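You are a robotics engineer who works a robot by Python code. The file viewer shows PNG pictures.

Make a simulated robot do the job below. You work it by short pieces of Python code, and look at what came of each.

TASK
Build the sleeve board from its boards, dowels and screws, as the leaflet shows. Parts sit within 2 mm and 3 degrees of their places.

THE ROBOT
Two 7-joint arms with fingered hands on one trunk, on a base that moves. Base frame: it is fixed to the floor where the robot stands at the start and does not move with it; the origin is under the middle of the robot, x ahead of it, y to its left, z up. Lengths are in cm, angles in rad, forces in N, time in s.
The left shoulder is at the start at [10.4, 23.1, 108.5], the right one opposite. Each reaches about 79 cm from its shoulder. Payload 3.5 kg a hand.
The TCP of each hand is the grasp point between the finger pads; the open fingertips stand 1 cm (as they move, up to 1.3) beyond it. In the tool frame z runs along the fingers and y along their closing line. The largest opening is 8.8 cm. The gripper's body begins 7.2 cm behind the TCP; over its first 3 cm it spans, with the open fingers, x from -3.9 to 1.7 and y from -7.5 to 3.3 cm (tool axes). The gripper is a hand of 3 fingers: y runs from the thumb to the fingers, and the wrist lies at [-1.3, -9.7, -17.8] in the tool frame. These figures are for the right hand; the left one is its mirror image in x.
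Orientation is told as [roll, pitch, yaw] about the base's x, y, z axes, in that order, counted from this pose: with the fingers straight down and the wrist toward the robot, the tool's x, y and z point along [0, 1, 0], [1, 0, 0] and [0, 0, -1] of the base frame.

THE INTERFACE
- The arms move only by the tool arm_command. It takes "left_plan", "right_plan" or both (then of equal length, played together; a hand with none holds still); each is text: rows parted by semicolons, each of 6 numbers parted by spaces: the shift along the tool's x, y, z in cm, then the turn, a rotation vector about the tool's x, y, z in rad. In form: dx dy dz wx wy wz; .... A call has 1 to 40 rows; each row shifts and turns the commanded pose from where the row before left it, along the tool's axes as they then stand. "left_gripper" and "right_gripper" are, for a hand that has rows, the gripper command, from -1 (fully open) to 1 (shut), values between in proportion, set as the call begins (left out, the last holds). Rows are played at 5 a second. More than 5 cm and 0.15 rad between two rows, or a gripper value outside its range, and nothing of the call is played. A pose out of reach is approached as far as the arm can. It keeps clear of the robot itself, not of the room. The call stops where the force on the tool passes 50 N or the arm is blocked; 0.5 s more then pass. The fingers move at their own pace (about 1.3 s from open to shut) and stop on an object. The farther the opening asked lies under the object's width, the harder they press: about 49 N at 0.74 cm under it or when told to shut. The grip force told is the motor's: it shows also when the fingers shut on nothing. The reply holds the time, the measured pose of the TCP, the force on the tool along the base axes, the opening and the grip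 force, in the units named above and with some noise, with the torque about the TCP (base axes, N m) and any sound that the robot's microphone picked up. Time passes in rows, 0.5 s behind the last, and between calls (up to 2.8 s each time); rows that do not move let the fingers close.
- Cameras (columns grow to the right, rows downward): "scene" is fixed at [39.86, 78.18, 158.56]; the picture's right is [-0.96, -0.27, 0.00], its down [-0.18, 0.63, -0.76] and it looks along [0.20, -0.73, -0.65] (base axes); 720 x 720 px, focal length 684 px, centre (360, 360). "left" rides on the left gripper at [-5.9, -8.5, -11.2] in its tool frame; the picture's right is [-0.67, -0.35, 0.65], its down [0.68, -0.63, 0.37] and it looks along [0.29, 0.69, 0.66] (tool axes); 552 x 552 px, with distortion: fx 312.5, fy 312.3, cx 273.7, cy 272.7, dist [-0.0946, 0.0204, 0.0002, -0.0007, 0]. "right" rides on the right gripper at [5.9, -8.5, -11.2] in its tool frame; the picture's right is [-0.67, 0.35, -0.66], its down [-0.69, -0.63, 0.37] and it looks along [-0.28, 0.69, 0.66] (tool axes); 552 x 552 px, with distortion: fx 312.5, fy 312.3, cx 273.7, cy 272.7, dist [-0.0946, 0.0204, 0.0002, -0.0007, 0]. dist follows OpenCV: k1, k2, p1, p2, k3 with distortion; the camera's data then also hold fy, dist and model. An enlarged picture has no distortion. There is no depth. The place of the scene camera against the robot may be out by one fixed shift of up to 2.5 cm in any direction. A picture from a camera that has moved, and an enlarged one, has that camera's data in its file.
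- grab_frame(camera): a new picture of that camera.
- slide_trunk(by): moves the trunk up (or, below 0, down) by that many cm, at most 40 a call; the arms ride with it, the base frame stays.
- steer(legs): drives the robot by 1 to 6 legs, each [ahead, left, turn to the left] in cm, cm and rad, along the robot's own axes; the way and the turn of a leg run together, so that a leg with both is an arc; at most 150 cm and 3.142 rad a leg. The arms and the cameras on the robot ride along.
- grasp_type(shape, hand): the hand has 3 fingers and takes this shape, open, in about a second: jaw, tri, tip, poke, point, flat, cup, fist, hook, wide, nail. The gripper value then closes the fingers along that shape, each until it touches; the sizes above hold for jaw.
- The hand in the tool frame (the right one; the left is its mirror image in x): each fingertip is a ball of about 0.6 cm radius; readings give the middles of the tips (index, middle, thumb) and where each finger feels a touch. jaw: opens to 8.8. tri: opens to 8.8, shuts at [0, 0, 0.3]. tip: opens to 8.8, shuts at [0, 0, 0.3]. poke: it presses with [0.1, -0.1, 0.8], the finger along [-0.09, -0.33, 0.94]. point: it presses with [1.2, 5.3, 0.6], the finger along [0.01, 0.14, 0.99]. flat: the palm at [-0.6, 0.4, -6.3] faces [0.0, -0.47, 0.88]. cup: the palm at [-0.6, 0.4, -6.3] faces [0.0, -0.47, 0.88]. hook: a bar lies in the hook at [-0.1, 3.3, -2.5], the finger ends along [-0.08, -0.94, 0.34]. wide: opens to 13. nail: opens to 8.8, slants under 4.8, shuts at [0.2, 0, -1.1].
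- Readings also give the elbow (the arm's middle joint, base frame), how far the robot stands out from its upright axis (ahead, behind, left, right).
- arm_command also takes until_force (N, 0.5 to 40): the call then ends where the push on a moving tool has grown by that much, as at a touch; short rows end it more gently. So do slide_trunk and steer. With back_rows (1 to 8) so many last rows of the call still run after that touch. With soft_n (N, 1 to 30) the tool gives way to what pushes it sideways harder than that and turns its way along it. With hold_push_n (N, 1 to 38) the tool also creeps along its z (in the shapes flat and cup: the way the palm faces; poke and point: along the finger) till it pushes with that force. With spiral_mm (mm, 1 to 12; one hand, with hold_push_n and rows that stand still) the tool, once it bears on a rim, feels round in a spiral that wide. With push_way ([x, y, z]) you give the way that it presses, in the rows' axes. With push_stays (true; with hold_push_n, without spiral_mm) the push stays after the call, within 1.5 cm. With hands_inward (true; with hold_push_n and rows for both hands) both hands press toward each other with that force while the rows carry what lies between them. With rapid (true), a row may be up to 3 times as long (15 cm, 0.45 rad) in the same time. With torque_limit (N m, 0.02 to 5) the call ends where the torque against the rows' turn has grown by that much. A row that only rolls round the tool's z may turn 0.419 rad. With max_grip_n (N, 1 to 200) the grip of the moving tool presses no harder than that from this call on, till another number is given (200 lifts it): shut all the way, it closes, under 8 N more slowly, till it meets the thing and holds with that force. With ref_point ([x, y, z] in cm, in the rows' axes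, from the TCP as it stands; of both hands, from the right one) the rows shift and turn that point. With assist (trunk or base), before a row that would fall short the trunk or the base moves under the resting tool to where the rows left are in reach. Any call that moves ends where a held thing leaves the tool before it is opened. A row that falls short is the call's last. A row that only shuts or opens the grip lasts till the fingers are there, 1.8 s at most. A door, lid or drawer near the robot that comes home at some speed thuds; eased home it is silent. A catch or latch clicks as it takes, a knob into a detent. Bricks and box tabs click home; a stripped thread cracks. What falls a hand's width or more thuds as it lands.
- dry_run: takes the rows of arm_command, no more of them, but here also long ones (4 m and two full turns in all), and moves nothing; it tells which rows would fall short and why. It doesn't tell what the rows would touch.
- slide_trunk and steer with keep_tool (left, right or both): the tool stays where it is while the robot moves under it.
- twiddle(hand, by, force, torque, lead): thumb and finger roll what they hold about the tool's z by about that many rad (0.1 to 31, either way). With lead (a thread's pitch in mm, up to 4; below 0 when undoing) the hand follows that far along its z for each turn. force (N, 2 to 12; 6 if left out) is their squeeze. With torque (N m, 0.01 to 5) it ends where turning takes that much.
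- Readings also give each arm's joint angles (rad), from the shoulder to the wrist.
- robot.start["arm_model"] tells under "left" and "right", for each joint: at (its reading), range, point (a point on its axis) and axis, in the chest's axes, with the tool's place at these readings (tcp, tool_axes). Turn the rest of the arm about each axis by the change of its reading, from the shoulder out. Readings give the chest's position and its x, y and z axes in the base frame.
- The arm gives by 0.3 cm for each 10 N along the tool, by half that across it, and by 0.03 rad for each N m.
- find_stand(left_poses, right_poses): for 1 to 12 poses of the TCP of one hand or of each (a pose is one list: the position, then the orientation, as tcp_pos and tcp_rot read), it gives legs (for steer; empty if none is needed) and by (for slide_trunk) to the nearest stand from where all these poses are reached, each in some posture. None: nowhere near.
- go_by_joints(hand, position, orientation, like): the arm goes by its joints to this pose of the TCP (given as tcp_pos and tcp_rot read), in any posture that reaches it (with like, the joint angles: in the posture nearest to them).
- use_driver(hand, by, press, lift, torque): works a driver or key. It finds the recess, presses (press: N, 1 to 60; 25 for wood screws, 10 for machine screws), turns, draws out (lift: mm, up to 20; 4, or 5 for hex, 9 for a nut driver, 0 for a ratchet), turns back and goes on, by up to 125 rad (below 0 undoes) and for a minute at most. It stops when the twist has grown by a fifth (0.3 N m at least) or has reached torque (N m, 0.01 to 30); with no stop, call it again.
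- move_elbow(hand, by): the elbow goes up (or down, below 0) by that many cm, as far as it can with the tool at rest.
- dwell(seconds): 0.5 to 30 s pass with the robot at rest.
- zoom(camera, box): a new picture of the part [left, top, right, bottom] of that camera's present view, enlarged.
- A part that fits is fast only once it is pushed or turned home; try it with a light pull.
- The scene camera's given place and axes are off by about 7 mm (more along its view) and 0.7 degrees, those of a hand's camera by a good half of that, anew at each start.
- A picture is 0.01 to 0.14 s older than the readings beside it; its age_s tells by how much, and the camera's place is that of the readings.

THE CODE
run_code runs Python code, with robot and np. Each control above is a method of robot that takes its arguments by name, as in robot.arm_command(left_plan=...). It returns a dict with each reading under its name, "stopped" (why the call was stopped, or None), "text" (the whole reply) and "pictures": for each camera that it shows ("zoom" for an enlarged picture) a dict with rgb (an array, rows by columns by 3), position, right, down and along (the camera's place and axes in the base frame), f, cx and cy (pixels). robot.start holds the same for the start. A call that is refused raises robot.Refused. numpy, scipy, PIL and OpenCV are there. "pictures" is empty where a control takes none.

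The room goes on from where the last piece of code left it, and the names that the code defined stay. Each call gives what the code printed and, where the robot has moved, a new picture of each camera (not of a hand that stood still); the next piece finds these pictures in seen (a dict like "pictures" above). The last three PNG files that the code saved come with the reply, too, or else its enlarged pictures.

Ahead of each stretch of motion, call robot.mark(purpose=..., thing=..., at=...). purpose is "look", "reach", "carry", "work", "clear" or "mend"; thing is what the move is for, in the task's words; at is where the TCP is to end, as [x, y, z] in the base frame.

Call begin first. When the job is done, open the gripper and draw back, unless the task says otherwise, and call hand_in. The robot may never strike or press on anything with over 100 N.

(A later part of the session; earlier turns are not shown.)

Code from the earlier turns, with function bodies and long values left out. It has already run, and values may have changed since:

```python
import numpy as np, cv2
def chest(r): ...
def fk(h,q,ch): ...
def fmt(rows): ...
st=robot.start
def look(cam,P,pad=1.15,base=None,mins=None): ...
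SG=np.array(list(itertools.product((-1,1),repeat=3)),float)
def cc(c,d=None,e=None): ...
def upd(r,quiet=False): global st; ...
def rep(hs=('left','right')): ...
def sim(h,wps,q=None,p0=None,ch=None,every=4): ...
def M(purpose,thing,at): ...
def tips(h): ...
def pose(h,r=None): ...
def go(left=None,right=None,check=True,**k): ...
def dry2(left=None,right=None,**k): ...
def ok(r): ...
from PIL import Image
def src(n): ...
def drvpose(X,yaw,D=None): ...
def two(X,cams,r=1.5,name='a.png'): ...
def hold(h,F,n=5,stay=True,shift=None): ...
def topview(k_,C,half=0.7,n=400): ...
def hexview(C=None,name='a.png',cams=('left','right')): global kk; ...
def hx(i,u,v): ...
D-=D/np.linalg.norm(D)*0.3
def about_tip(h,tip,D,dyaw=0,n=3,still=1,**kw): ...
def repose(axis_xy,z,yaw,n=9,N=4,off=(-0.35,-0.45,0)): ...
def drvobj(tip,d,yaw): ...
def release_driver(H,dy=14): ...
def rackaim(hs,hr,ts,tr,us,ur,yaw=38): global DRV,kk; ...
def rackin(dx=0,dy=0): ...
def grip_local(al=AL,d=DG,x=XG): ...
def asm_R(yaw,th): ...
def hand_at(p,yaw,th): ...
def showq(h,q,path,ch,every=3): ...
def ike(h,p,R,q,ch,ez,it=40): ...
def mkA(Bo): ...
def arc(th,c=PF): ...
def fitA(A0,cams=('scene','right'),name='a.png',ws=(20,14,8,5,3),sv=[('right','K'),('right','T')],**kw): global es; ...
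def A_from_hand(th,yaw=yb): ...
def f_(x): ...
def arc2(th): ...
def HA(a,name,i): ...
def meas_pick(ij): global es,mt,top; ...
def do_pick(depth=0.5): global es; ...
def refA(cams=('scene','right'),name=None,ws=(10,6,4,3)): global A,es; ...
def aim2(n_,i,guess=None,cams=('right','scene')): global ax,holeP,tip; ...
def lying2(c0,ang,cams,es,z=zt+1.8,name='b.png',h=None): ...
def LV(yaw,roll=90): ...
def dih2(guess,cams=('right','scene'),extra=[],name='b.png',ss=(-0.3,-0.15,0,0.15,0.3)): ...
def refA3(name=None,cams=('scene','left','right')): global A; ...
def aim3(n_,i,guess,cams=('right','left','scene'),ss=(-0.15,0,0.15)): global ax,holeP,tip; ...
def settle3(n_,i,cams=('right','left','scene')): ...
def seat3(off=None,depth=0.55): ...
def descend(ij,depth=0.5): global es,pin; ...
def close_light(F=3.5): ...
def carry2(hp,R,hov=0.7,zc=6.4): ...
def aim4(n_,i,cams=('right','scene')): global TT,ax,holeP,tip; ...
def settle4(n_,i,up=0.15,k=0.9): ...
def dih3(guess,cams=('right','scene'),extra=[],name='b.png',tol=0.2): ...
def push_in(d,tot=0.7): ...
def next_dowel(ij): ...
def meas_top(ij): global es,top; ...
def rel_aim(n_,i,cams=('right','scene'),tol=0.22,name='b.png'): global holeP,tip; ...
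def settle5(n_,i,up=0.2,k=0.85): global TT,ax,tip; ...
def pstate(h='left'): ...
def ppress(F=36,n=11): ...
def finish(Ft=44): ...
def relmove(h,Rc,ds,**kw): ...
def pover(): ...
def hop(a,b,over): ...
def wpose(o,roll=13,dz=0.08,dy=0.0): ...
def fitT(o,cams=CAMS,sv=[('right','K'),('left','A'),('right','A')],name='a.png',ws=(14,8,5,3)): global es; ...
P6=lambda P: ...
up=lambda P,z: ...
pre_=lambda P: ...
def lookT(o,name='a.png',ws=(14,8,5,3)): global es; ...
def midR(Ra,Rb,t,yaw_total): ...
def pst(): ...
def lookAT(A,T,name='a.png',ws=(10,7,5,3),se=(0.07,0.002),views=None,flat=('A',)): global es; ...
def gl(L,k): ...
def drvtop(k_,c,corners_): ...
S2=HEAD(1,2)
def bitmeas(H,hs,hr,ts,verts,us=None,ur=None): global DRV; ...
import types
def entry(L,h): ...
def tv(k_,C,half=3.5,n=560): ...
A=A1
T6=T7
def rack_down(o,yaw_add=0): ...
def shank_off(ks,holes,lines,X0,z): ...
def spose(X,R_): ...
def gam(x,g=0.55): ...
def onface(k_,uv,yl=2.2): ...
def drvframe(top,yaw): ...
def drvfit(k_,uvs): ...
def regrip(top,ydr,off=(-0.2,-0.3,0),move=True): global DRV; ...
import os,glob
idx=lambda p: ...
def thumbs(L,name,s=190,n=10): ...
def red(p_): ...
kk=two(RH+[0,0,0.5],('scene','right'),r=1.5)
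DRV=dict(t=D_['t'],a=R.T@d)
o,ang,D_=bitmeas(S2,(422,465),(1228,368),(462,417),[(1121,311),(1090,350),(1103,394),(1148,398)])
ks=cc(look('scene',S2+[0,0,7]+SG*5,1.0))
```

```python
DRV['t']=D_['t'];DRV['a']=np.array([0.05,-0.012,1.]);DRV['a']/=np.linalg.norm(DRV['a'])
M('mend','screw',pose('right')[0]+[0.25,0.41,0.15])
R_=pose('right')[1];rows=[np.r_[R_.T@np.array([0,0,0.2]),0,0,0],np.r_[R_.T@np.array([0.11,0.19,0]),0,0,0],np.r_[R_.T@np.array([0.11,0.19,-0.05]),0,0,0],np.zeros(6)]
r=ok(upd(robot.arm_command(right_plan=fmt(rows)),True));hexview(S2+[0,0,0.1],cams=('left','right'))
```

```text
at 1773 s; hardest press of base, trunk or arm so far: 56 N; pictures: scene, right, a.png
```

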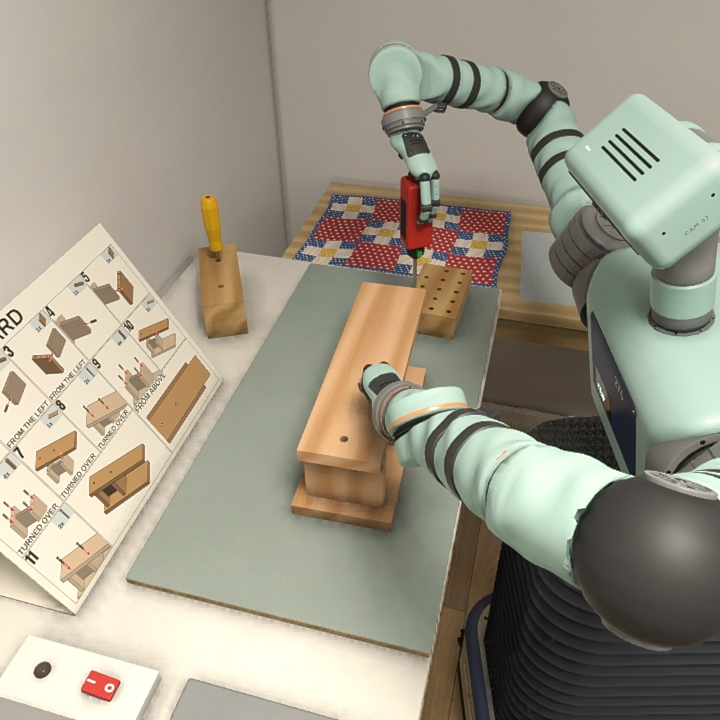

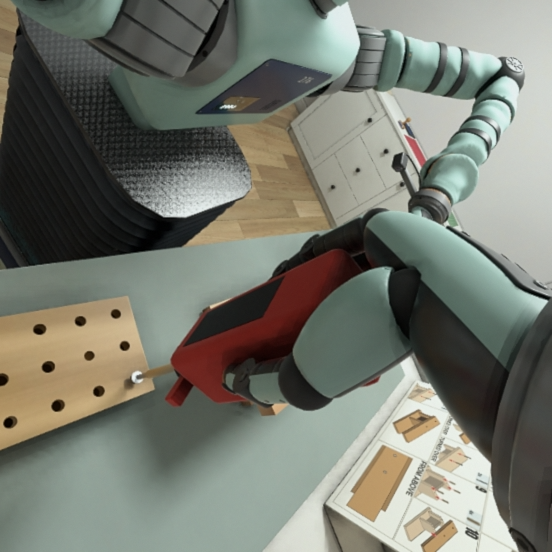

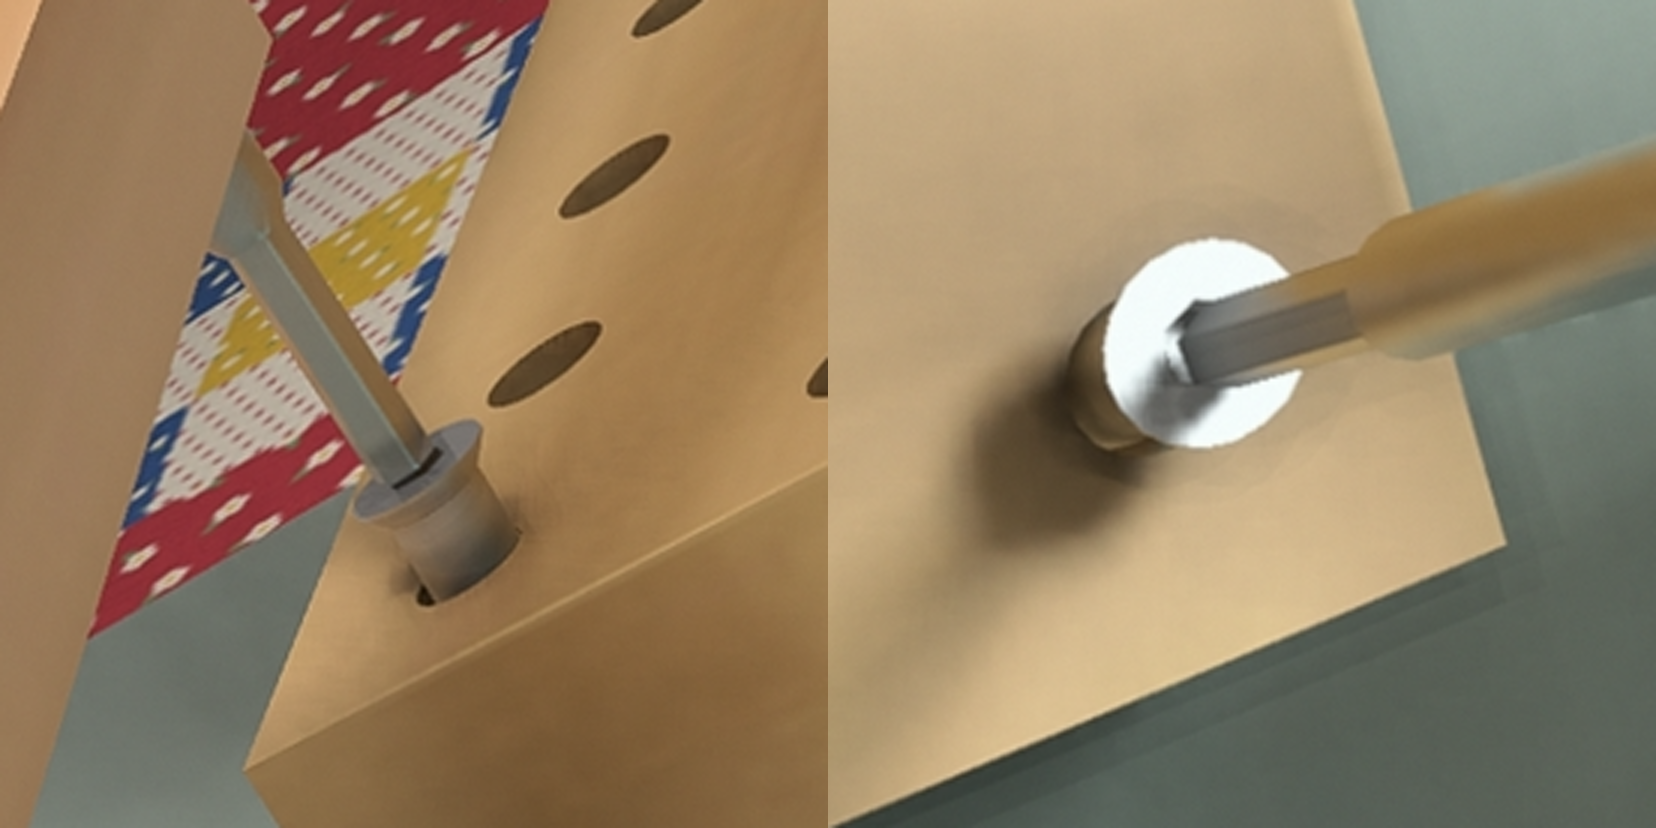

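```python
o,ang,D_=bitmeas(S2,(418,467),(1206,343),(404,464),[(1214,301),(1181,339),(1193,382),(1237,386)]);print(ang)
DRV['t']=D_['t']
M('work','screw',pose('right')[0]-[0,0,0.4])
R_=pose('right')[1];rows=[np.r_[R_.T@np.array([-o[0]*0.8,-o[1]*0.8,-0.03]),0,0,0]]+[np.r_[R_.T@np.array([0,0,-0.06]),0,0,0]]*3
r=ok(upd(robot.arm_command(right_plan=fmt(rows),until_force=2.5),True));rep(('right',));print(pose('right')[0]+pose('right')[1]@DRV['t']-S2)
hexview(S2+[0,0,0.1],cams=('left','right'))
```

```text
[0.044 0.053 0.097] [0.007, 0.007]
radii [0.217 0.22  0.231 0.217] angles [ 177.2 -118.7  -60.8   -2.8] [57.2  1.3 59.2 57.2]
{'t': array([-0.238, -0.352, 16.692]), 'a': array([ 0.05 , -0.012,  0.999])}
-1.319856611526095
t 1774.9 stopped: None
  right [54.47, -14.14, 109.24] [ -0.6  -0.7 122.5] F [-0.6, -0.1, -3.4] M [0.01, 0.02, -0.03] w 3.31 gf 18.0 elb [39.03, -38.67, 117.58] q [ 2.11  1.93 -1.43  1.92 -1.2   2.08  1.19]
  | left_touch: [[-0.11, 0.58, 0.78], -, -]
  | right_touch: [[0.52, 1.9, 0.3], [-0.97, 1.8, 0.3], [-0.13, -2.3, 0.24]]
  | right joints allow a turn about the tool's z of: [1.396, -0.873]
  | hardest press of base, trunk or arm so far: 56 N
  | stops so far: 6, the hardest at 54 N
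[ 0.004  0.082 -0.123]
at 1775 s; hardest press of base, trunk or arm so far: 56 N; pictures: scene, a.png
```

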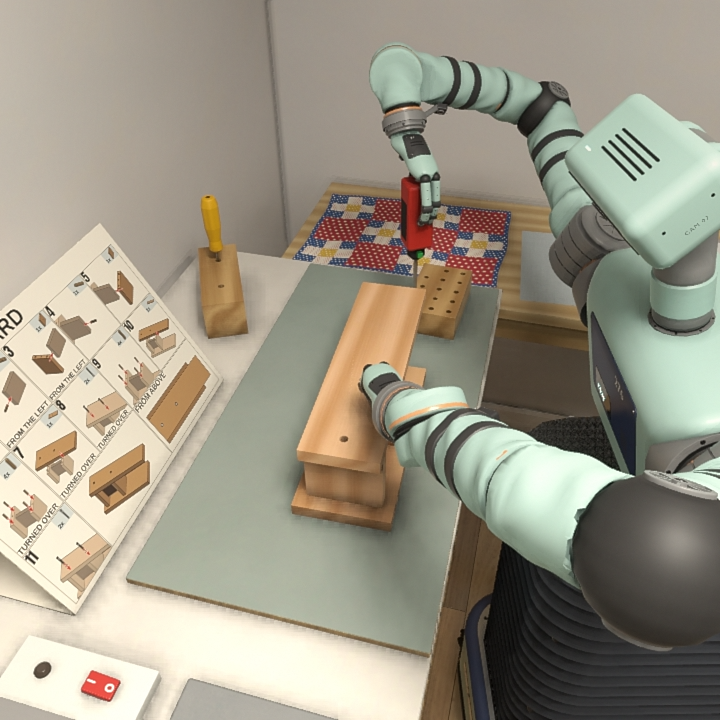

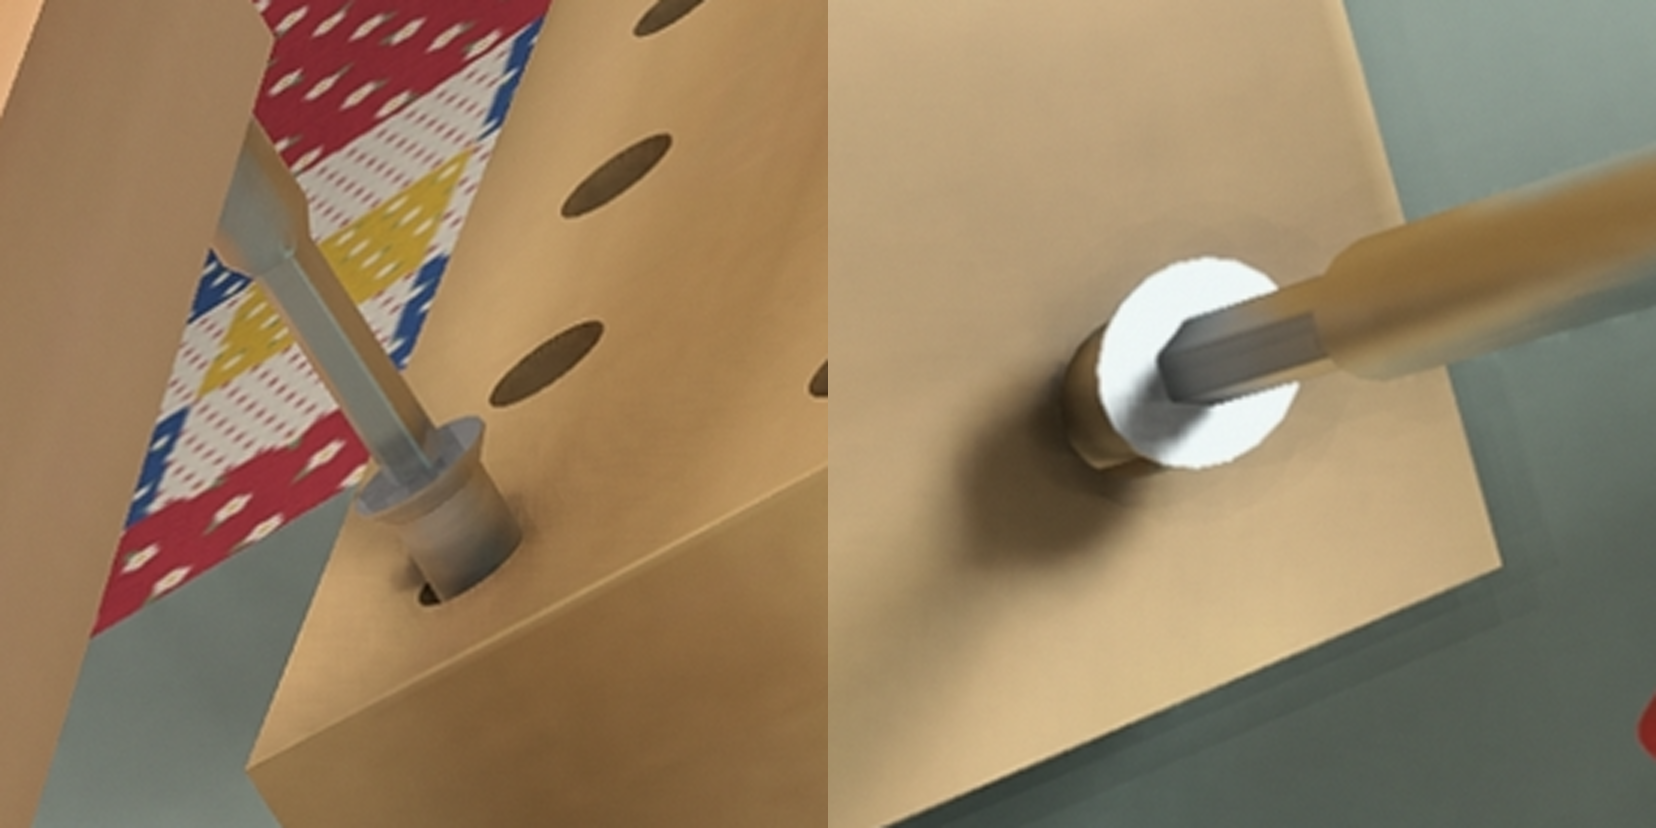

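```python
R_=pose('right')[1];rows=[np.r_[R_.T@np.array([0,0,-0.09]),0,0,0]]*6
r=ok(upd(robot.arm_command(right_plan=fmt(rows),until_force=3.5),True));t_=pose('right')[0]+pose('right')[1]@DRV['t']-S2;print(r['stopped'],t_)
hexview(S2+[0,0,0.1],cams=('left','right'),name='b.png')
if t_[2]<-0.15:
    rows=[np.r_[R_.T@np.array([-t_[0]*0.4,-t_[1]*0.4,0.15]),0,0,0]]+[np.r_[R_.T@np.array([0,0,0.3]),0,0,0]]*2+[np.r_[R_.T@np.array([0,0,0.45]),0,0,0]]*2
    M('carry','screw',pose('right')[0]+[0,0,4.6])
    r=ok(upd(robot.arm_command(right_plan=fmt(rows)),True));rep(('right',));print(pose('right')[0]+pose('right')[1]@DRV['t']-S2)
    hexview(S2+[0,0,0.4],cams=('left','right'))
```

```text
stopped in row 4 (right hand): the force on the tool changed by as much as was asked; the commanded pose now lies on the row's line, as far along as the tool got [ 0.184 -0.037 -0.193]
t 1777.7 stopped: None
  right [54.4, -14.27, 110.76] [ -0.6  -0.7 122.5] F [-0.1, 0.2, -3.7] M [0.0, 0.02, 0.01] w 3.31 gf 18.0 elb [39.72, -38.39, 117.77] q [ 2.12  1.91 -1.4   1.89 -1.22  2.13  1.19]
  | left_touch: [[-0.09, 0.63, 0.81], -, -]
  | right_touch: [[0.52, 1.91, 0.23], [-0.86, 2.0, 0.28], [-0.18, -2.22, 0.14]]
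  | right joints allow a turn about the tool's z of: [1.396, -0.873]
  | hardest press of base, trunk or arm so far: 56 N
  | stops so far: 6, the hardest at 54 N
[-0.066 -0.048  1.397]
at 1778 s; hardest press of base, trunk or arm so far: 56 N; pictures: scene, right, b.png, a.png
```

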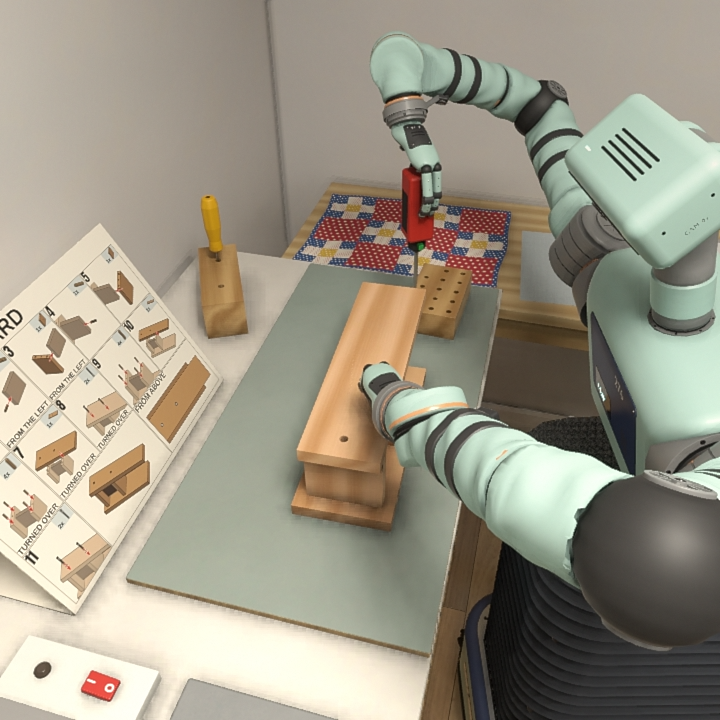

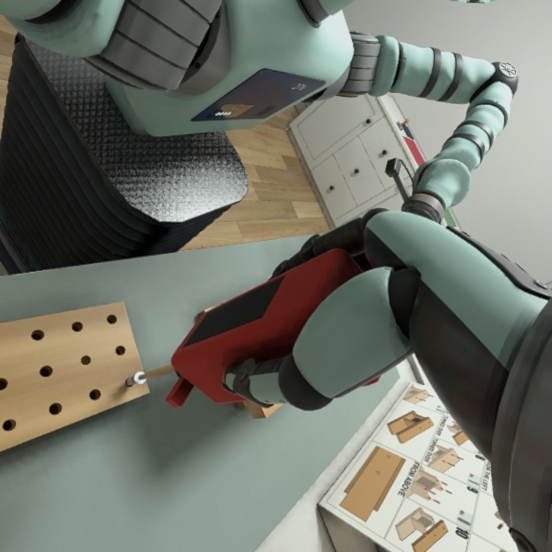

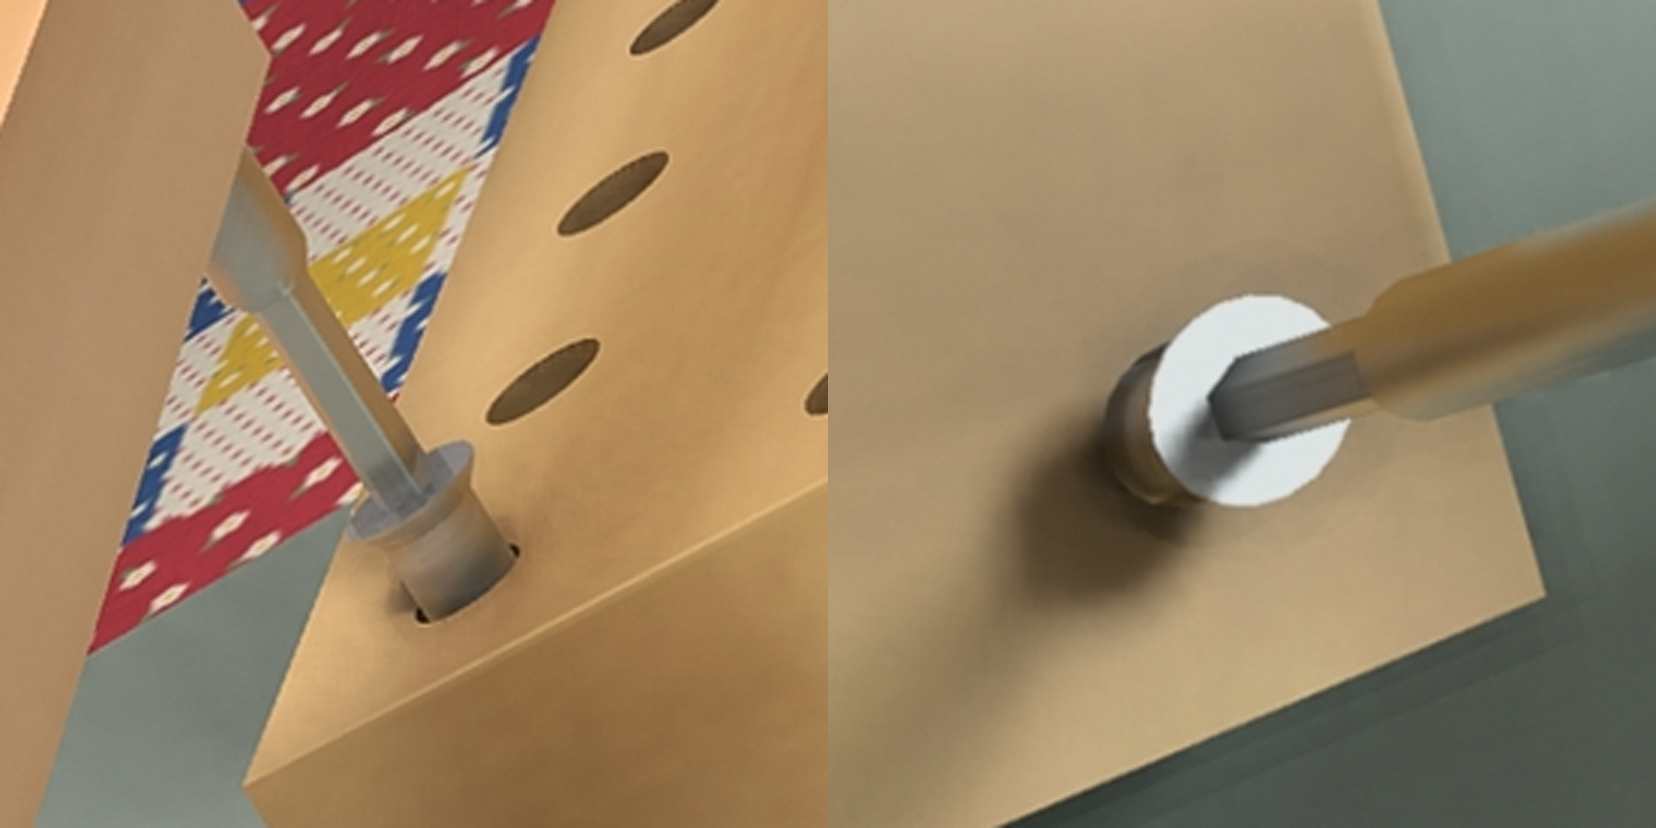

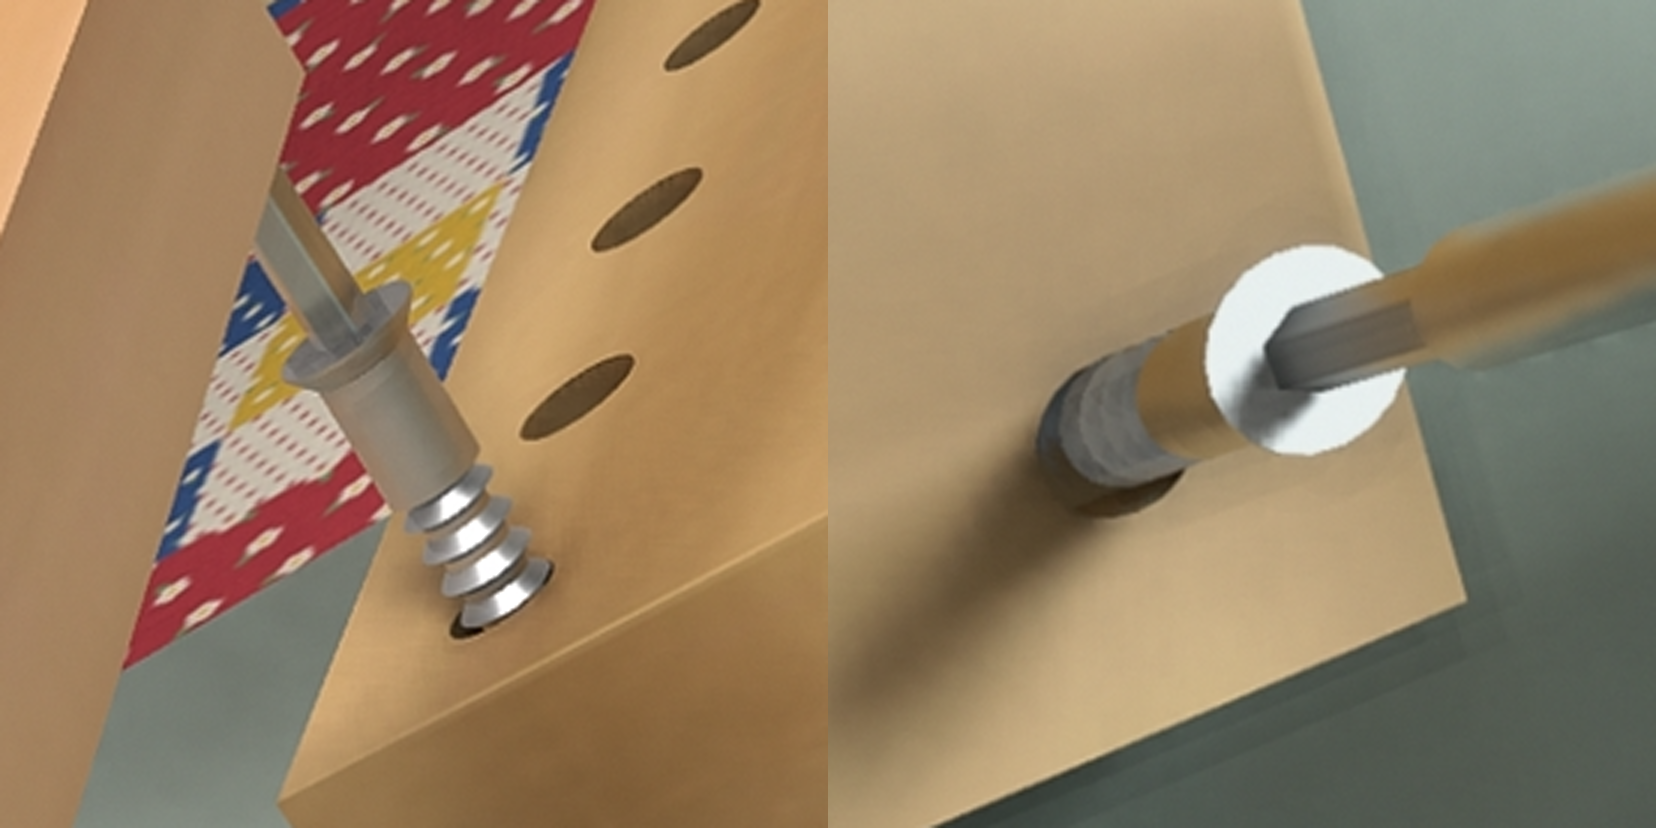

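```python
A1,T7=lookAT(A,T6,name='b.png',views=[('scene','T'),('left','T'),('scene','A'),('left','A')],ws=(8,5,3))
HQ=T7['p']+T7['R']@[0.015,15.13,0.9];HPp=T7['p']+T7['R']@[0.015,4.33,0.9];print(HQ,HPp)
pl,Rl=pose('left');pts=fk('left',np.array(st['left_joint angles']),chest(st))[2]
for nm,c in (('knuckle',(2.4,3.5,-3)),('knuckle2',(2.4,3.3,-7)),('body1',(3.9,3.3,-7.2)),('body2',(3.9,-2,-10.2)),('body3',(3.9,-7.5,-10.2)),('thumb',(2.0,-4.6,-5))):
    X=pl+Rl@np.array(c);print(nm,X.round(1),'to Q axis',np.linalg.norm((X-HQ)[:2]).round(1))
print('wrist',pts[5],np.linalg.norm((pts[5]-HQ)[:2]))
SL=4.8;p,R=pose('right')
W=[(p+[0,0,3.3],R,0.6),(p+[0.6,0.3,9],R,2.0),drvpose([58.5,-9.5,107.3],118)+(2.5,),drvpose([62,10,107.5],116)+(3.5,),drvpose([60,22.5,107.3],116)+(3,),drvpose(HQ+[0.8,0,SL+2.2],116)+(1.5,),drvpose(HQ+[0,0,SL+1.6],116)+(0.8,)]
t=dry2(right=W+[drvpose(HQ+[0,0,-1],116)]);print(t[:200]);sim('right',W+[drvpose(HQ+[0,0,-1],116)],every=6)
```

```text
T [56.196 10.352 98.841] d [ 0.161 -0.116 -0.022] drot [ 0.05  0.04 -0.41] sd [0.012 0.017 0.02 ] [0.05 0.17 0.04]
A [56.055 13.339 88.058] d [ 0.162 -0.108  0.   ] drot [ 0.    0.   -0.48] sd [0.011 0.01  1.   ] [5.73 5.73 0.05]
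 e left [ 0.042 -0.032 -0.024] [-0.1  0.5 -0.1]
  [('s:T', 8, 0.04), ('l:T', 6, 0.09), ('s:A', 14, 0.19), ('l:A', 13, 0.2)]
A [56.055 13.339 88.058] 2.46 T [56.196 10.352 98.841] [-0.03  0.    2.5 ] t 1777.7
[55.551 25.469 99.734] [56.022 14.679 99.739]
knuckle [ 55.9  20.3 104.2] to Q axis 5.1
knuckle2 [ 55.   21.8 107.8] to Q axis 3.7
body1 [ 56.1  22.9 107.9] to Q axis 2.7
body2 [ 52.3  27.5 108.6] to Q axis 3.9
body3 [ 48.9  31.3 106.6] to Q axis 8.9
thumb [ 50.2  26.4 103. ] to Q axis 5.4
wrist [ 43.655  33.672 113.186] 14.449436980676802
every row is in reach
right fingertips at the last pose, as now bent (base frame): [[53.0, 27.0, 115.1], [54.3, 27.6, 115.2], [55.7, 22.9, 115.2]]
0 [ 54.  -14.2 111.5] q [ 2.13  1.9  -1.39  1.87 -1.23  2.15  1.19] elb [ 39. -38. 118.] wr [ 60. -22. 129.] err 0.000
6 [ 54.8 -14.1 117.5] q [ 2.22  1.79 -1.33  1.68 -1.34  2.39  1.14] elb [ 42. -36. 120.] wr [ 61. -22. 135.] err 0.000
12 [ 58.9  -2.1 124. ] q [ 2.3   1.38 -1.24  1.4  -1.34  2.22  1.49] elb [ 49. -28. 124.] wr [ 64. -11. 142.] err 0.000
18 [ 59.8  17.2 124. ] q [ 2.34  0.86 -1.23  1.09 -1.33  1.96  1.76] elb [ 53. -13. 126.] wr [ 64.   8. 142.] err 0.000
24 [ 54.6  25.1 122.9] q [ 2.36  0.69 -1.19  1.12 -1.31  1.78  2.  ] elb [ 52.  -8. 126.] wr [ 59.  16. 141.] err 0.000
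26 [ 54.5  25.1 115.4] q [ 2.2   0.76 -1.17  1.4  -1.32  1.56  2.16] elb [ 55. -10. 123.] wr [ 59.  16. 133.] err 0.000
at 1778 s; hardest press of base, trunk or arm so far: 56 N; pictures: scene, b.png
```

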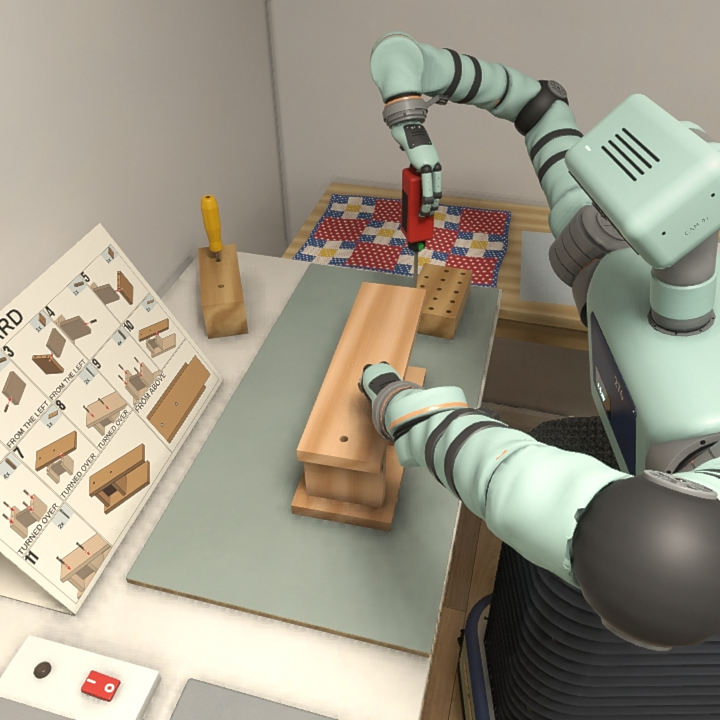

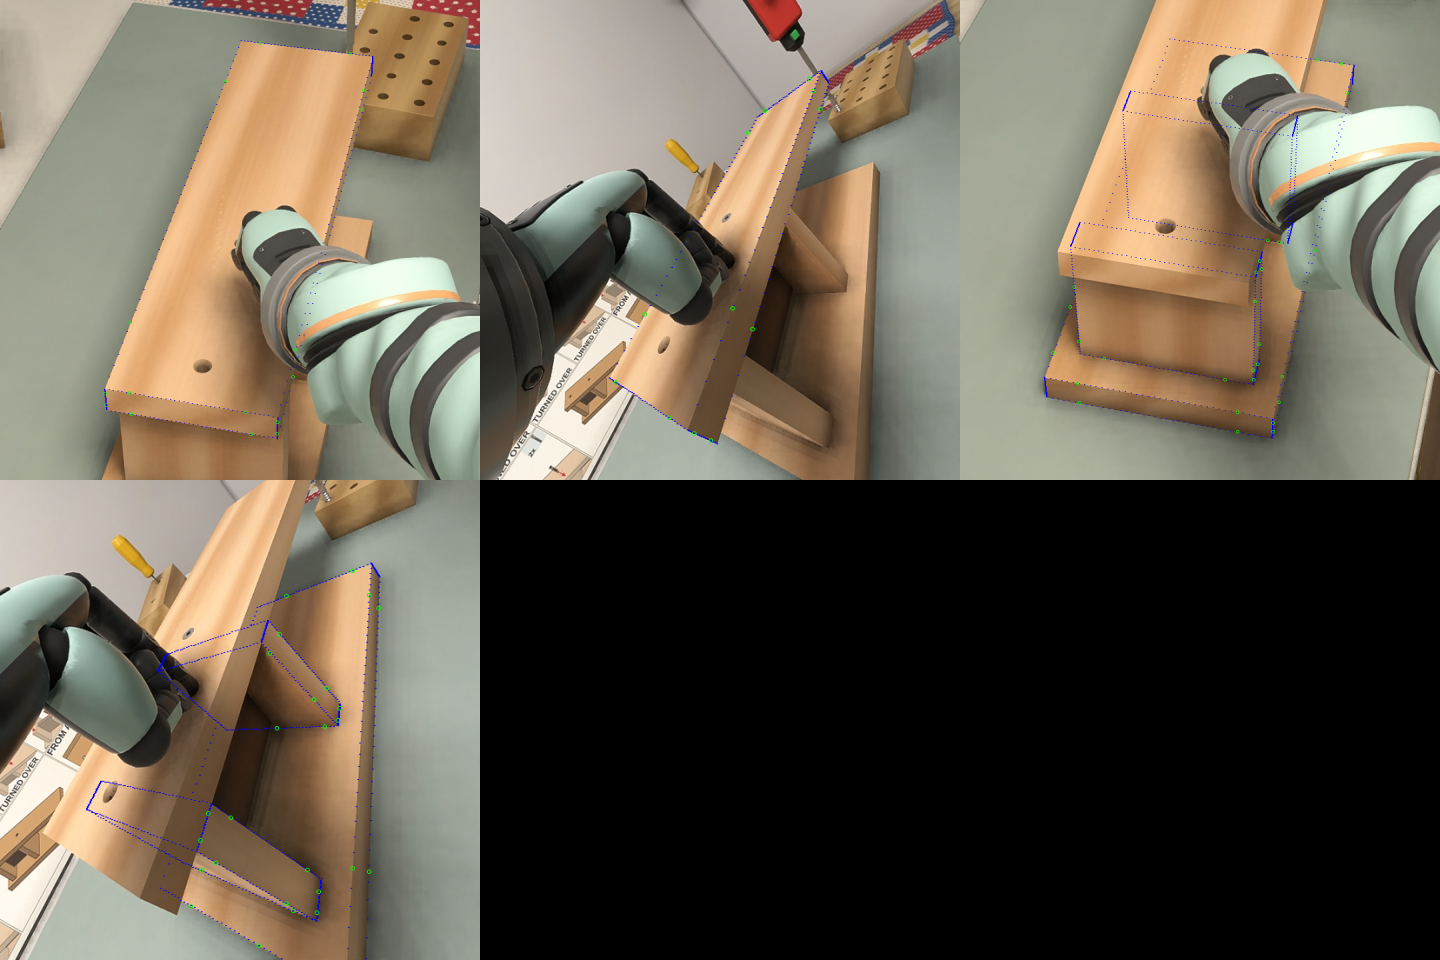

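```python
A=A1;T6=T7
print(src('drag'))
R_=pose('left')[1];D=T6['R']@np.array([0,-3.6,0])
rows=[np.zeros(6)]*2+[np.r_[R_.T@D/6,0,0,0]]*6+[np.r_[-R_.T@D/12,0,0,0]]
print(robot.dry_run(left_plan=fmt(rows))['text'][:150])
M('work','top board',pose('left')[0]+D)
r=ok(upd(robot.arm_command(left_plan=fmt(rows),hold_push_n=16,push_way=list(R_.T@np.array([0,0,-1.]))),True));rep(('left',))
hold('left',32,n=5);print(tips('left')[0])
hexview(S2+[0,0,0.4],cams=('left','right'))
```

```text
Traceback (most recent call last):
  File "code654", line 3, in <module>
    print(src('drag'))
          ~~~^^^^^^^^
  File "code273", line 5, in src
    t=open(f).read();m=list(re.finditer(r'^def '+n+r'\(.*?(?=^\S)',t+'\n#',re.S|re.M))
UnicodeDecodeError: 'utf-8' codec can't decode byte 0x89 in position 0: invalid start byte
at 1778 s; hardest press of base, trunk or arm so far: 56 N; pictures: none, as the robot has not moved
```

```python
fs=sorted(glob.glob('lib*.py'),key=lambda s:-int('0'+''.join(c for c in s if c.isdigit())))
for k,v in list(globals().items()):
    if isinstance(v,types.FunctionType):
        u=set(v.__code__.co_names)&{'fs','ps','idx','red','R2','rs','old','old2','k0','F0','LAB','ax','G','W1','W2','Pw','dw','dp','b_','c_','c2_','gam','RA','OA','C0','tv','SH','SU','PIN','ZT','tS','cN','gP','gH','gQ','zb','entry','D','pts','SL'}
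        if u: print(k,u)
R_=pose('left')[1];D=T6['R']@np.array([0,-3.6,0])
rows=[np.zeros(6)]*2+[np.r_[R_.T@D/6,0,0,0]]*6+[np.r_[-R_.T@D/12,0,0,0]]
t=robot.dry_run(left_plan=fmt(rows))['text'];print(t[:150]);assert t.startswith('every')
M('work','top board',pose('left')[0]+D)
r=ok(upd(robot.arm_command(left_plan=fmt(rows),hold_push_n=16,push_way=list(R_.T@np.array([0,0,-1.]))),True));rep(('left',))
hold('left',32,n=5);print(tips('left')[0])
hexview(S2+[0,0,0.4],cams=('left','right'))
```

```text
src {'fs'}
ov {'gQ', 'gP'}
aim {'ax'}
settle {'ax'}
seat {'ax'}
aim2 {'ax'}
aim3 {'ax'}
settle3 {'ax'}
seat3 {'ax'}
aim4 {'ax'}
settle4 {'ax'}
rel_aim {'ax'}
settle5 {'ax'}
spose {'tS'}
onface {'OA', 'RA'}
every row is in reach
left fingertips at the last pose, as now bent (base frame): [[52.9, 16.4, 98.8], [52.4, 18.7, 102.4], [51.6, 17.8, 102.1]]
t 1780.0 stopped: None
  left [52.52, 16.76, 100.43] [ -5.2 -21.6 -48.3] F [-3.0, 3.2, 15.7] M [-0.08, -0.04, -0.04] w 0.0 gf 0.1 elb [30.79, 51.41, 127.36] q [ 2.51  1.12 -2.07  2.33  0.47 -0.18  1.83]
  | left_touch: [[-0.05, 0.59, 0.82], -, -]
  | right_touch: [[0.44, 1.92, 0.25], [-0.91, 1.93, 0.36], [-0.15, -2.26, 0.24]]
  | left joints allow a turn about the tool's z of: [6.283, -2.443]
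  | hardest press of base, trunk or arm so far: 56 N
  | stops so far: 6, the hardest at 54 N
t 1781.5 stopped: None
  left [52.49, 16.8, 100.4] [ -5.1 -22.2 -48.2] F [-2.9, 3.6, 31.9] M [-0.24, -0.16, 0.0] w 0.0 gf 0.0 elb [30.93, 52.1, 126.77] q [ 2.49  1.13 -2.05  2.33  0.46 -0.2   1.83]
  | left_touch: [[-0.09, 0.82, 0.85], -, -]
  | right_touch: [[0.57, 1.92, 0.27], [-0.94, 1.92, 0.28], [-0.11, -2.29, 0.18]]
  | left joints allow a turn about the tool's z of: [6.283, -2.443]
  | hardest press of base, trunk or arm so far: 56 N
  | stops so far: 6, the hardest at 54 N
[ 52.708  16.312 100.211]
at 1781 s; hardest press of base, trunk or arm so far: 56 N; pictures: scene, left, a.png
```

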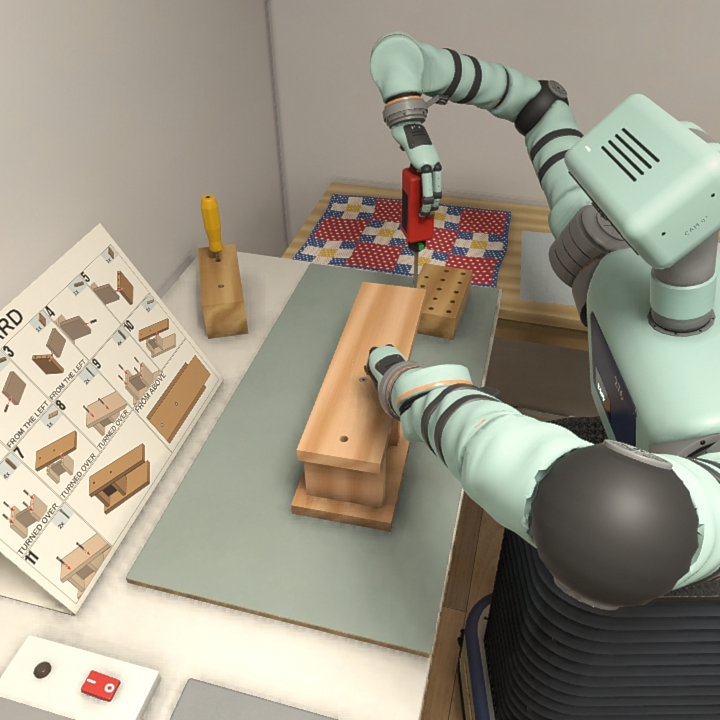

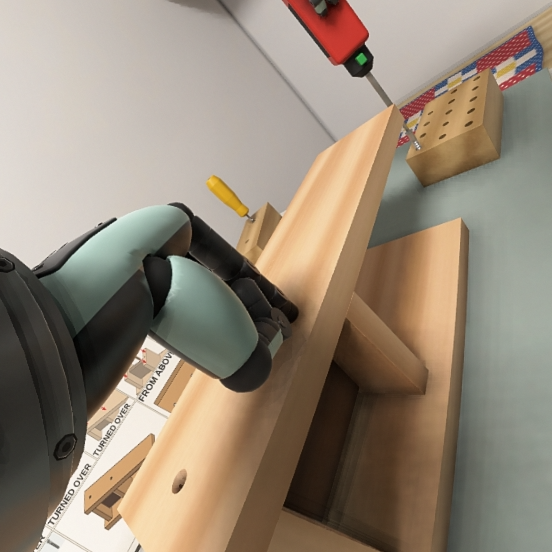

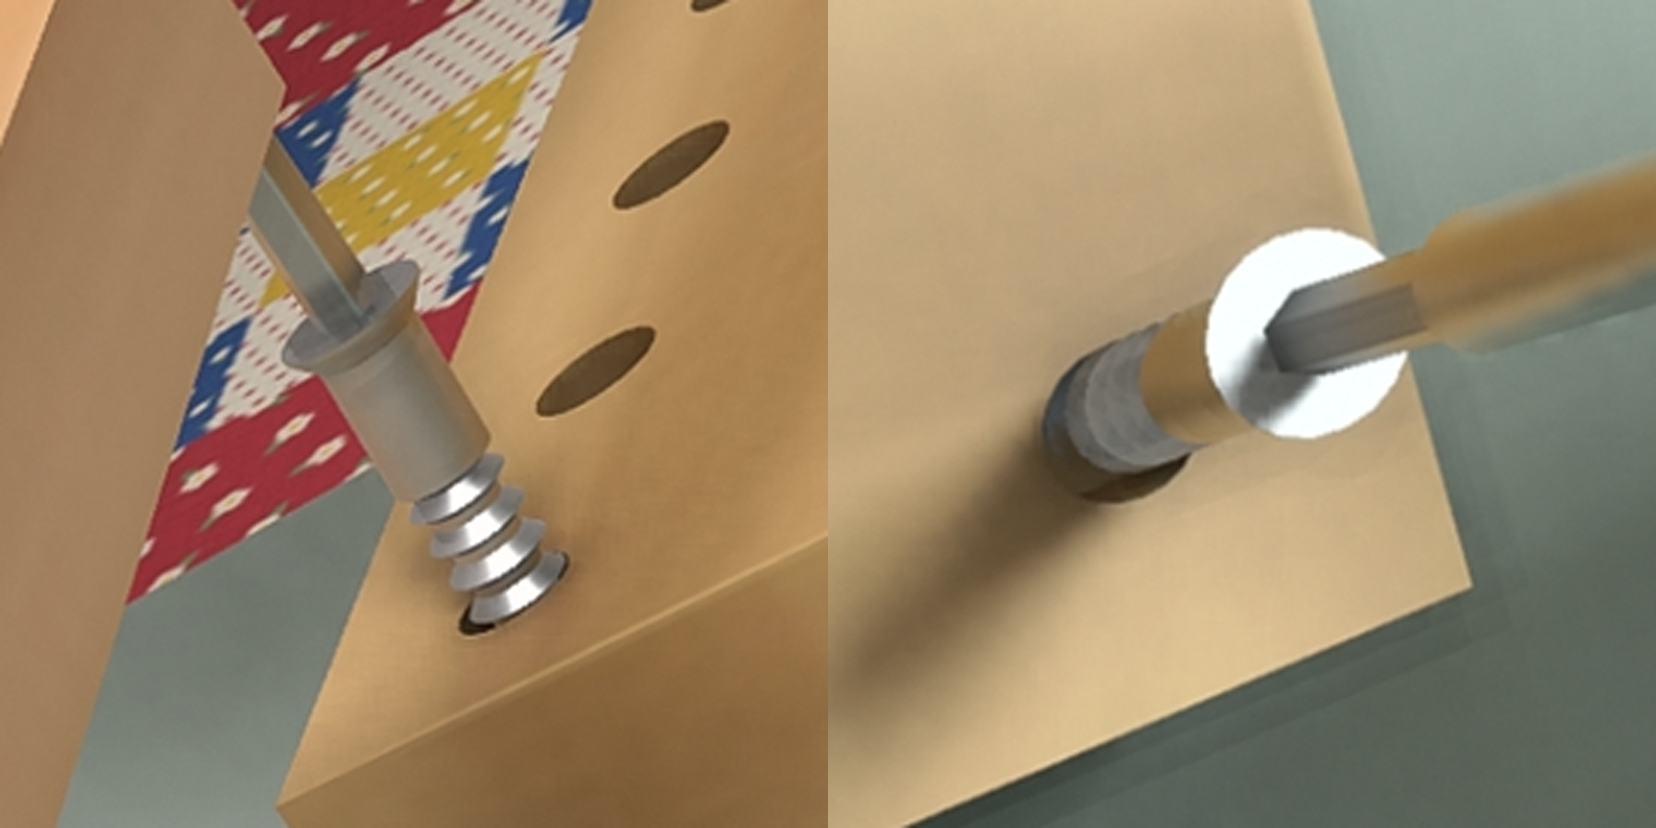

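```python
SL=4.8;p,R=pose('right')
W=[(p+[0,0,3.3],R,0.6),(p+[0.6,0.2,9],R,2.0),drvpose([58.5,-10.5,107.3],118)+(2.5,),drvpose([61.5,10,107.5],116)+(3.5,),drvpose([60,22.5,107.3],116)+(3,),drvpose(HQ+[0.8,0,SL+2.2],116)+(1.5,),drvpose(HQ+[0,0,SL+1.6],116)+(0.8,)]
t=dry2(right=W);assert t.startswith('every'),t
M('carry','screw',W[-1][0])
ok(go(right=W,still=1));print(st['right_fingertips'],st['left_contact_force'])
kk=two(HQ+[0,0,4],('scene','left'),r=4.2);kr=cc(look('right',HQ+[0,0,3]+SG*2,1.0));Image.fromarray(kr['rgb']).save('b.png')
```

```text
rows 29
t 1787.6 stopped: None
  right [54.34, 25.24, 122.78] [ -3.2  -0.4 116.4] F [-0.2, -0.2, -2.9] M [0.02, 0.02, -0.02] w 3.31 gf 17.5 elb [52.63, -7.72, 126.54] q [ 2.37  0.7  -1.18  1.15 -1.31  1.76  2.03]
  | left_touch: [[-0.16, 0.59, 0.78], -, -]
  | right_touch: [[0.5, 1.88, 0.27], [-0.91, 1.91, 0.28], [-0.15, -2.3, 0.19]]
  | right joints allow a turn about the tool's z of: [0.698, -0.524]
  | hardest press of base, trunk or arm so far: 56 N
  | stops so far: 6, the hardest at 54 N
[[0.55, 2.2, 0.27], [-0.9, 2.22, 0.33], [-0.08, -2.7, 0.22]] [0.5, -1.2, 31.2]
at 1788 s; hardest press of base, trunk or arm so far: 56 N; pictures: scene, right, a.png, b.png
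```

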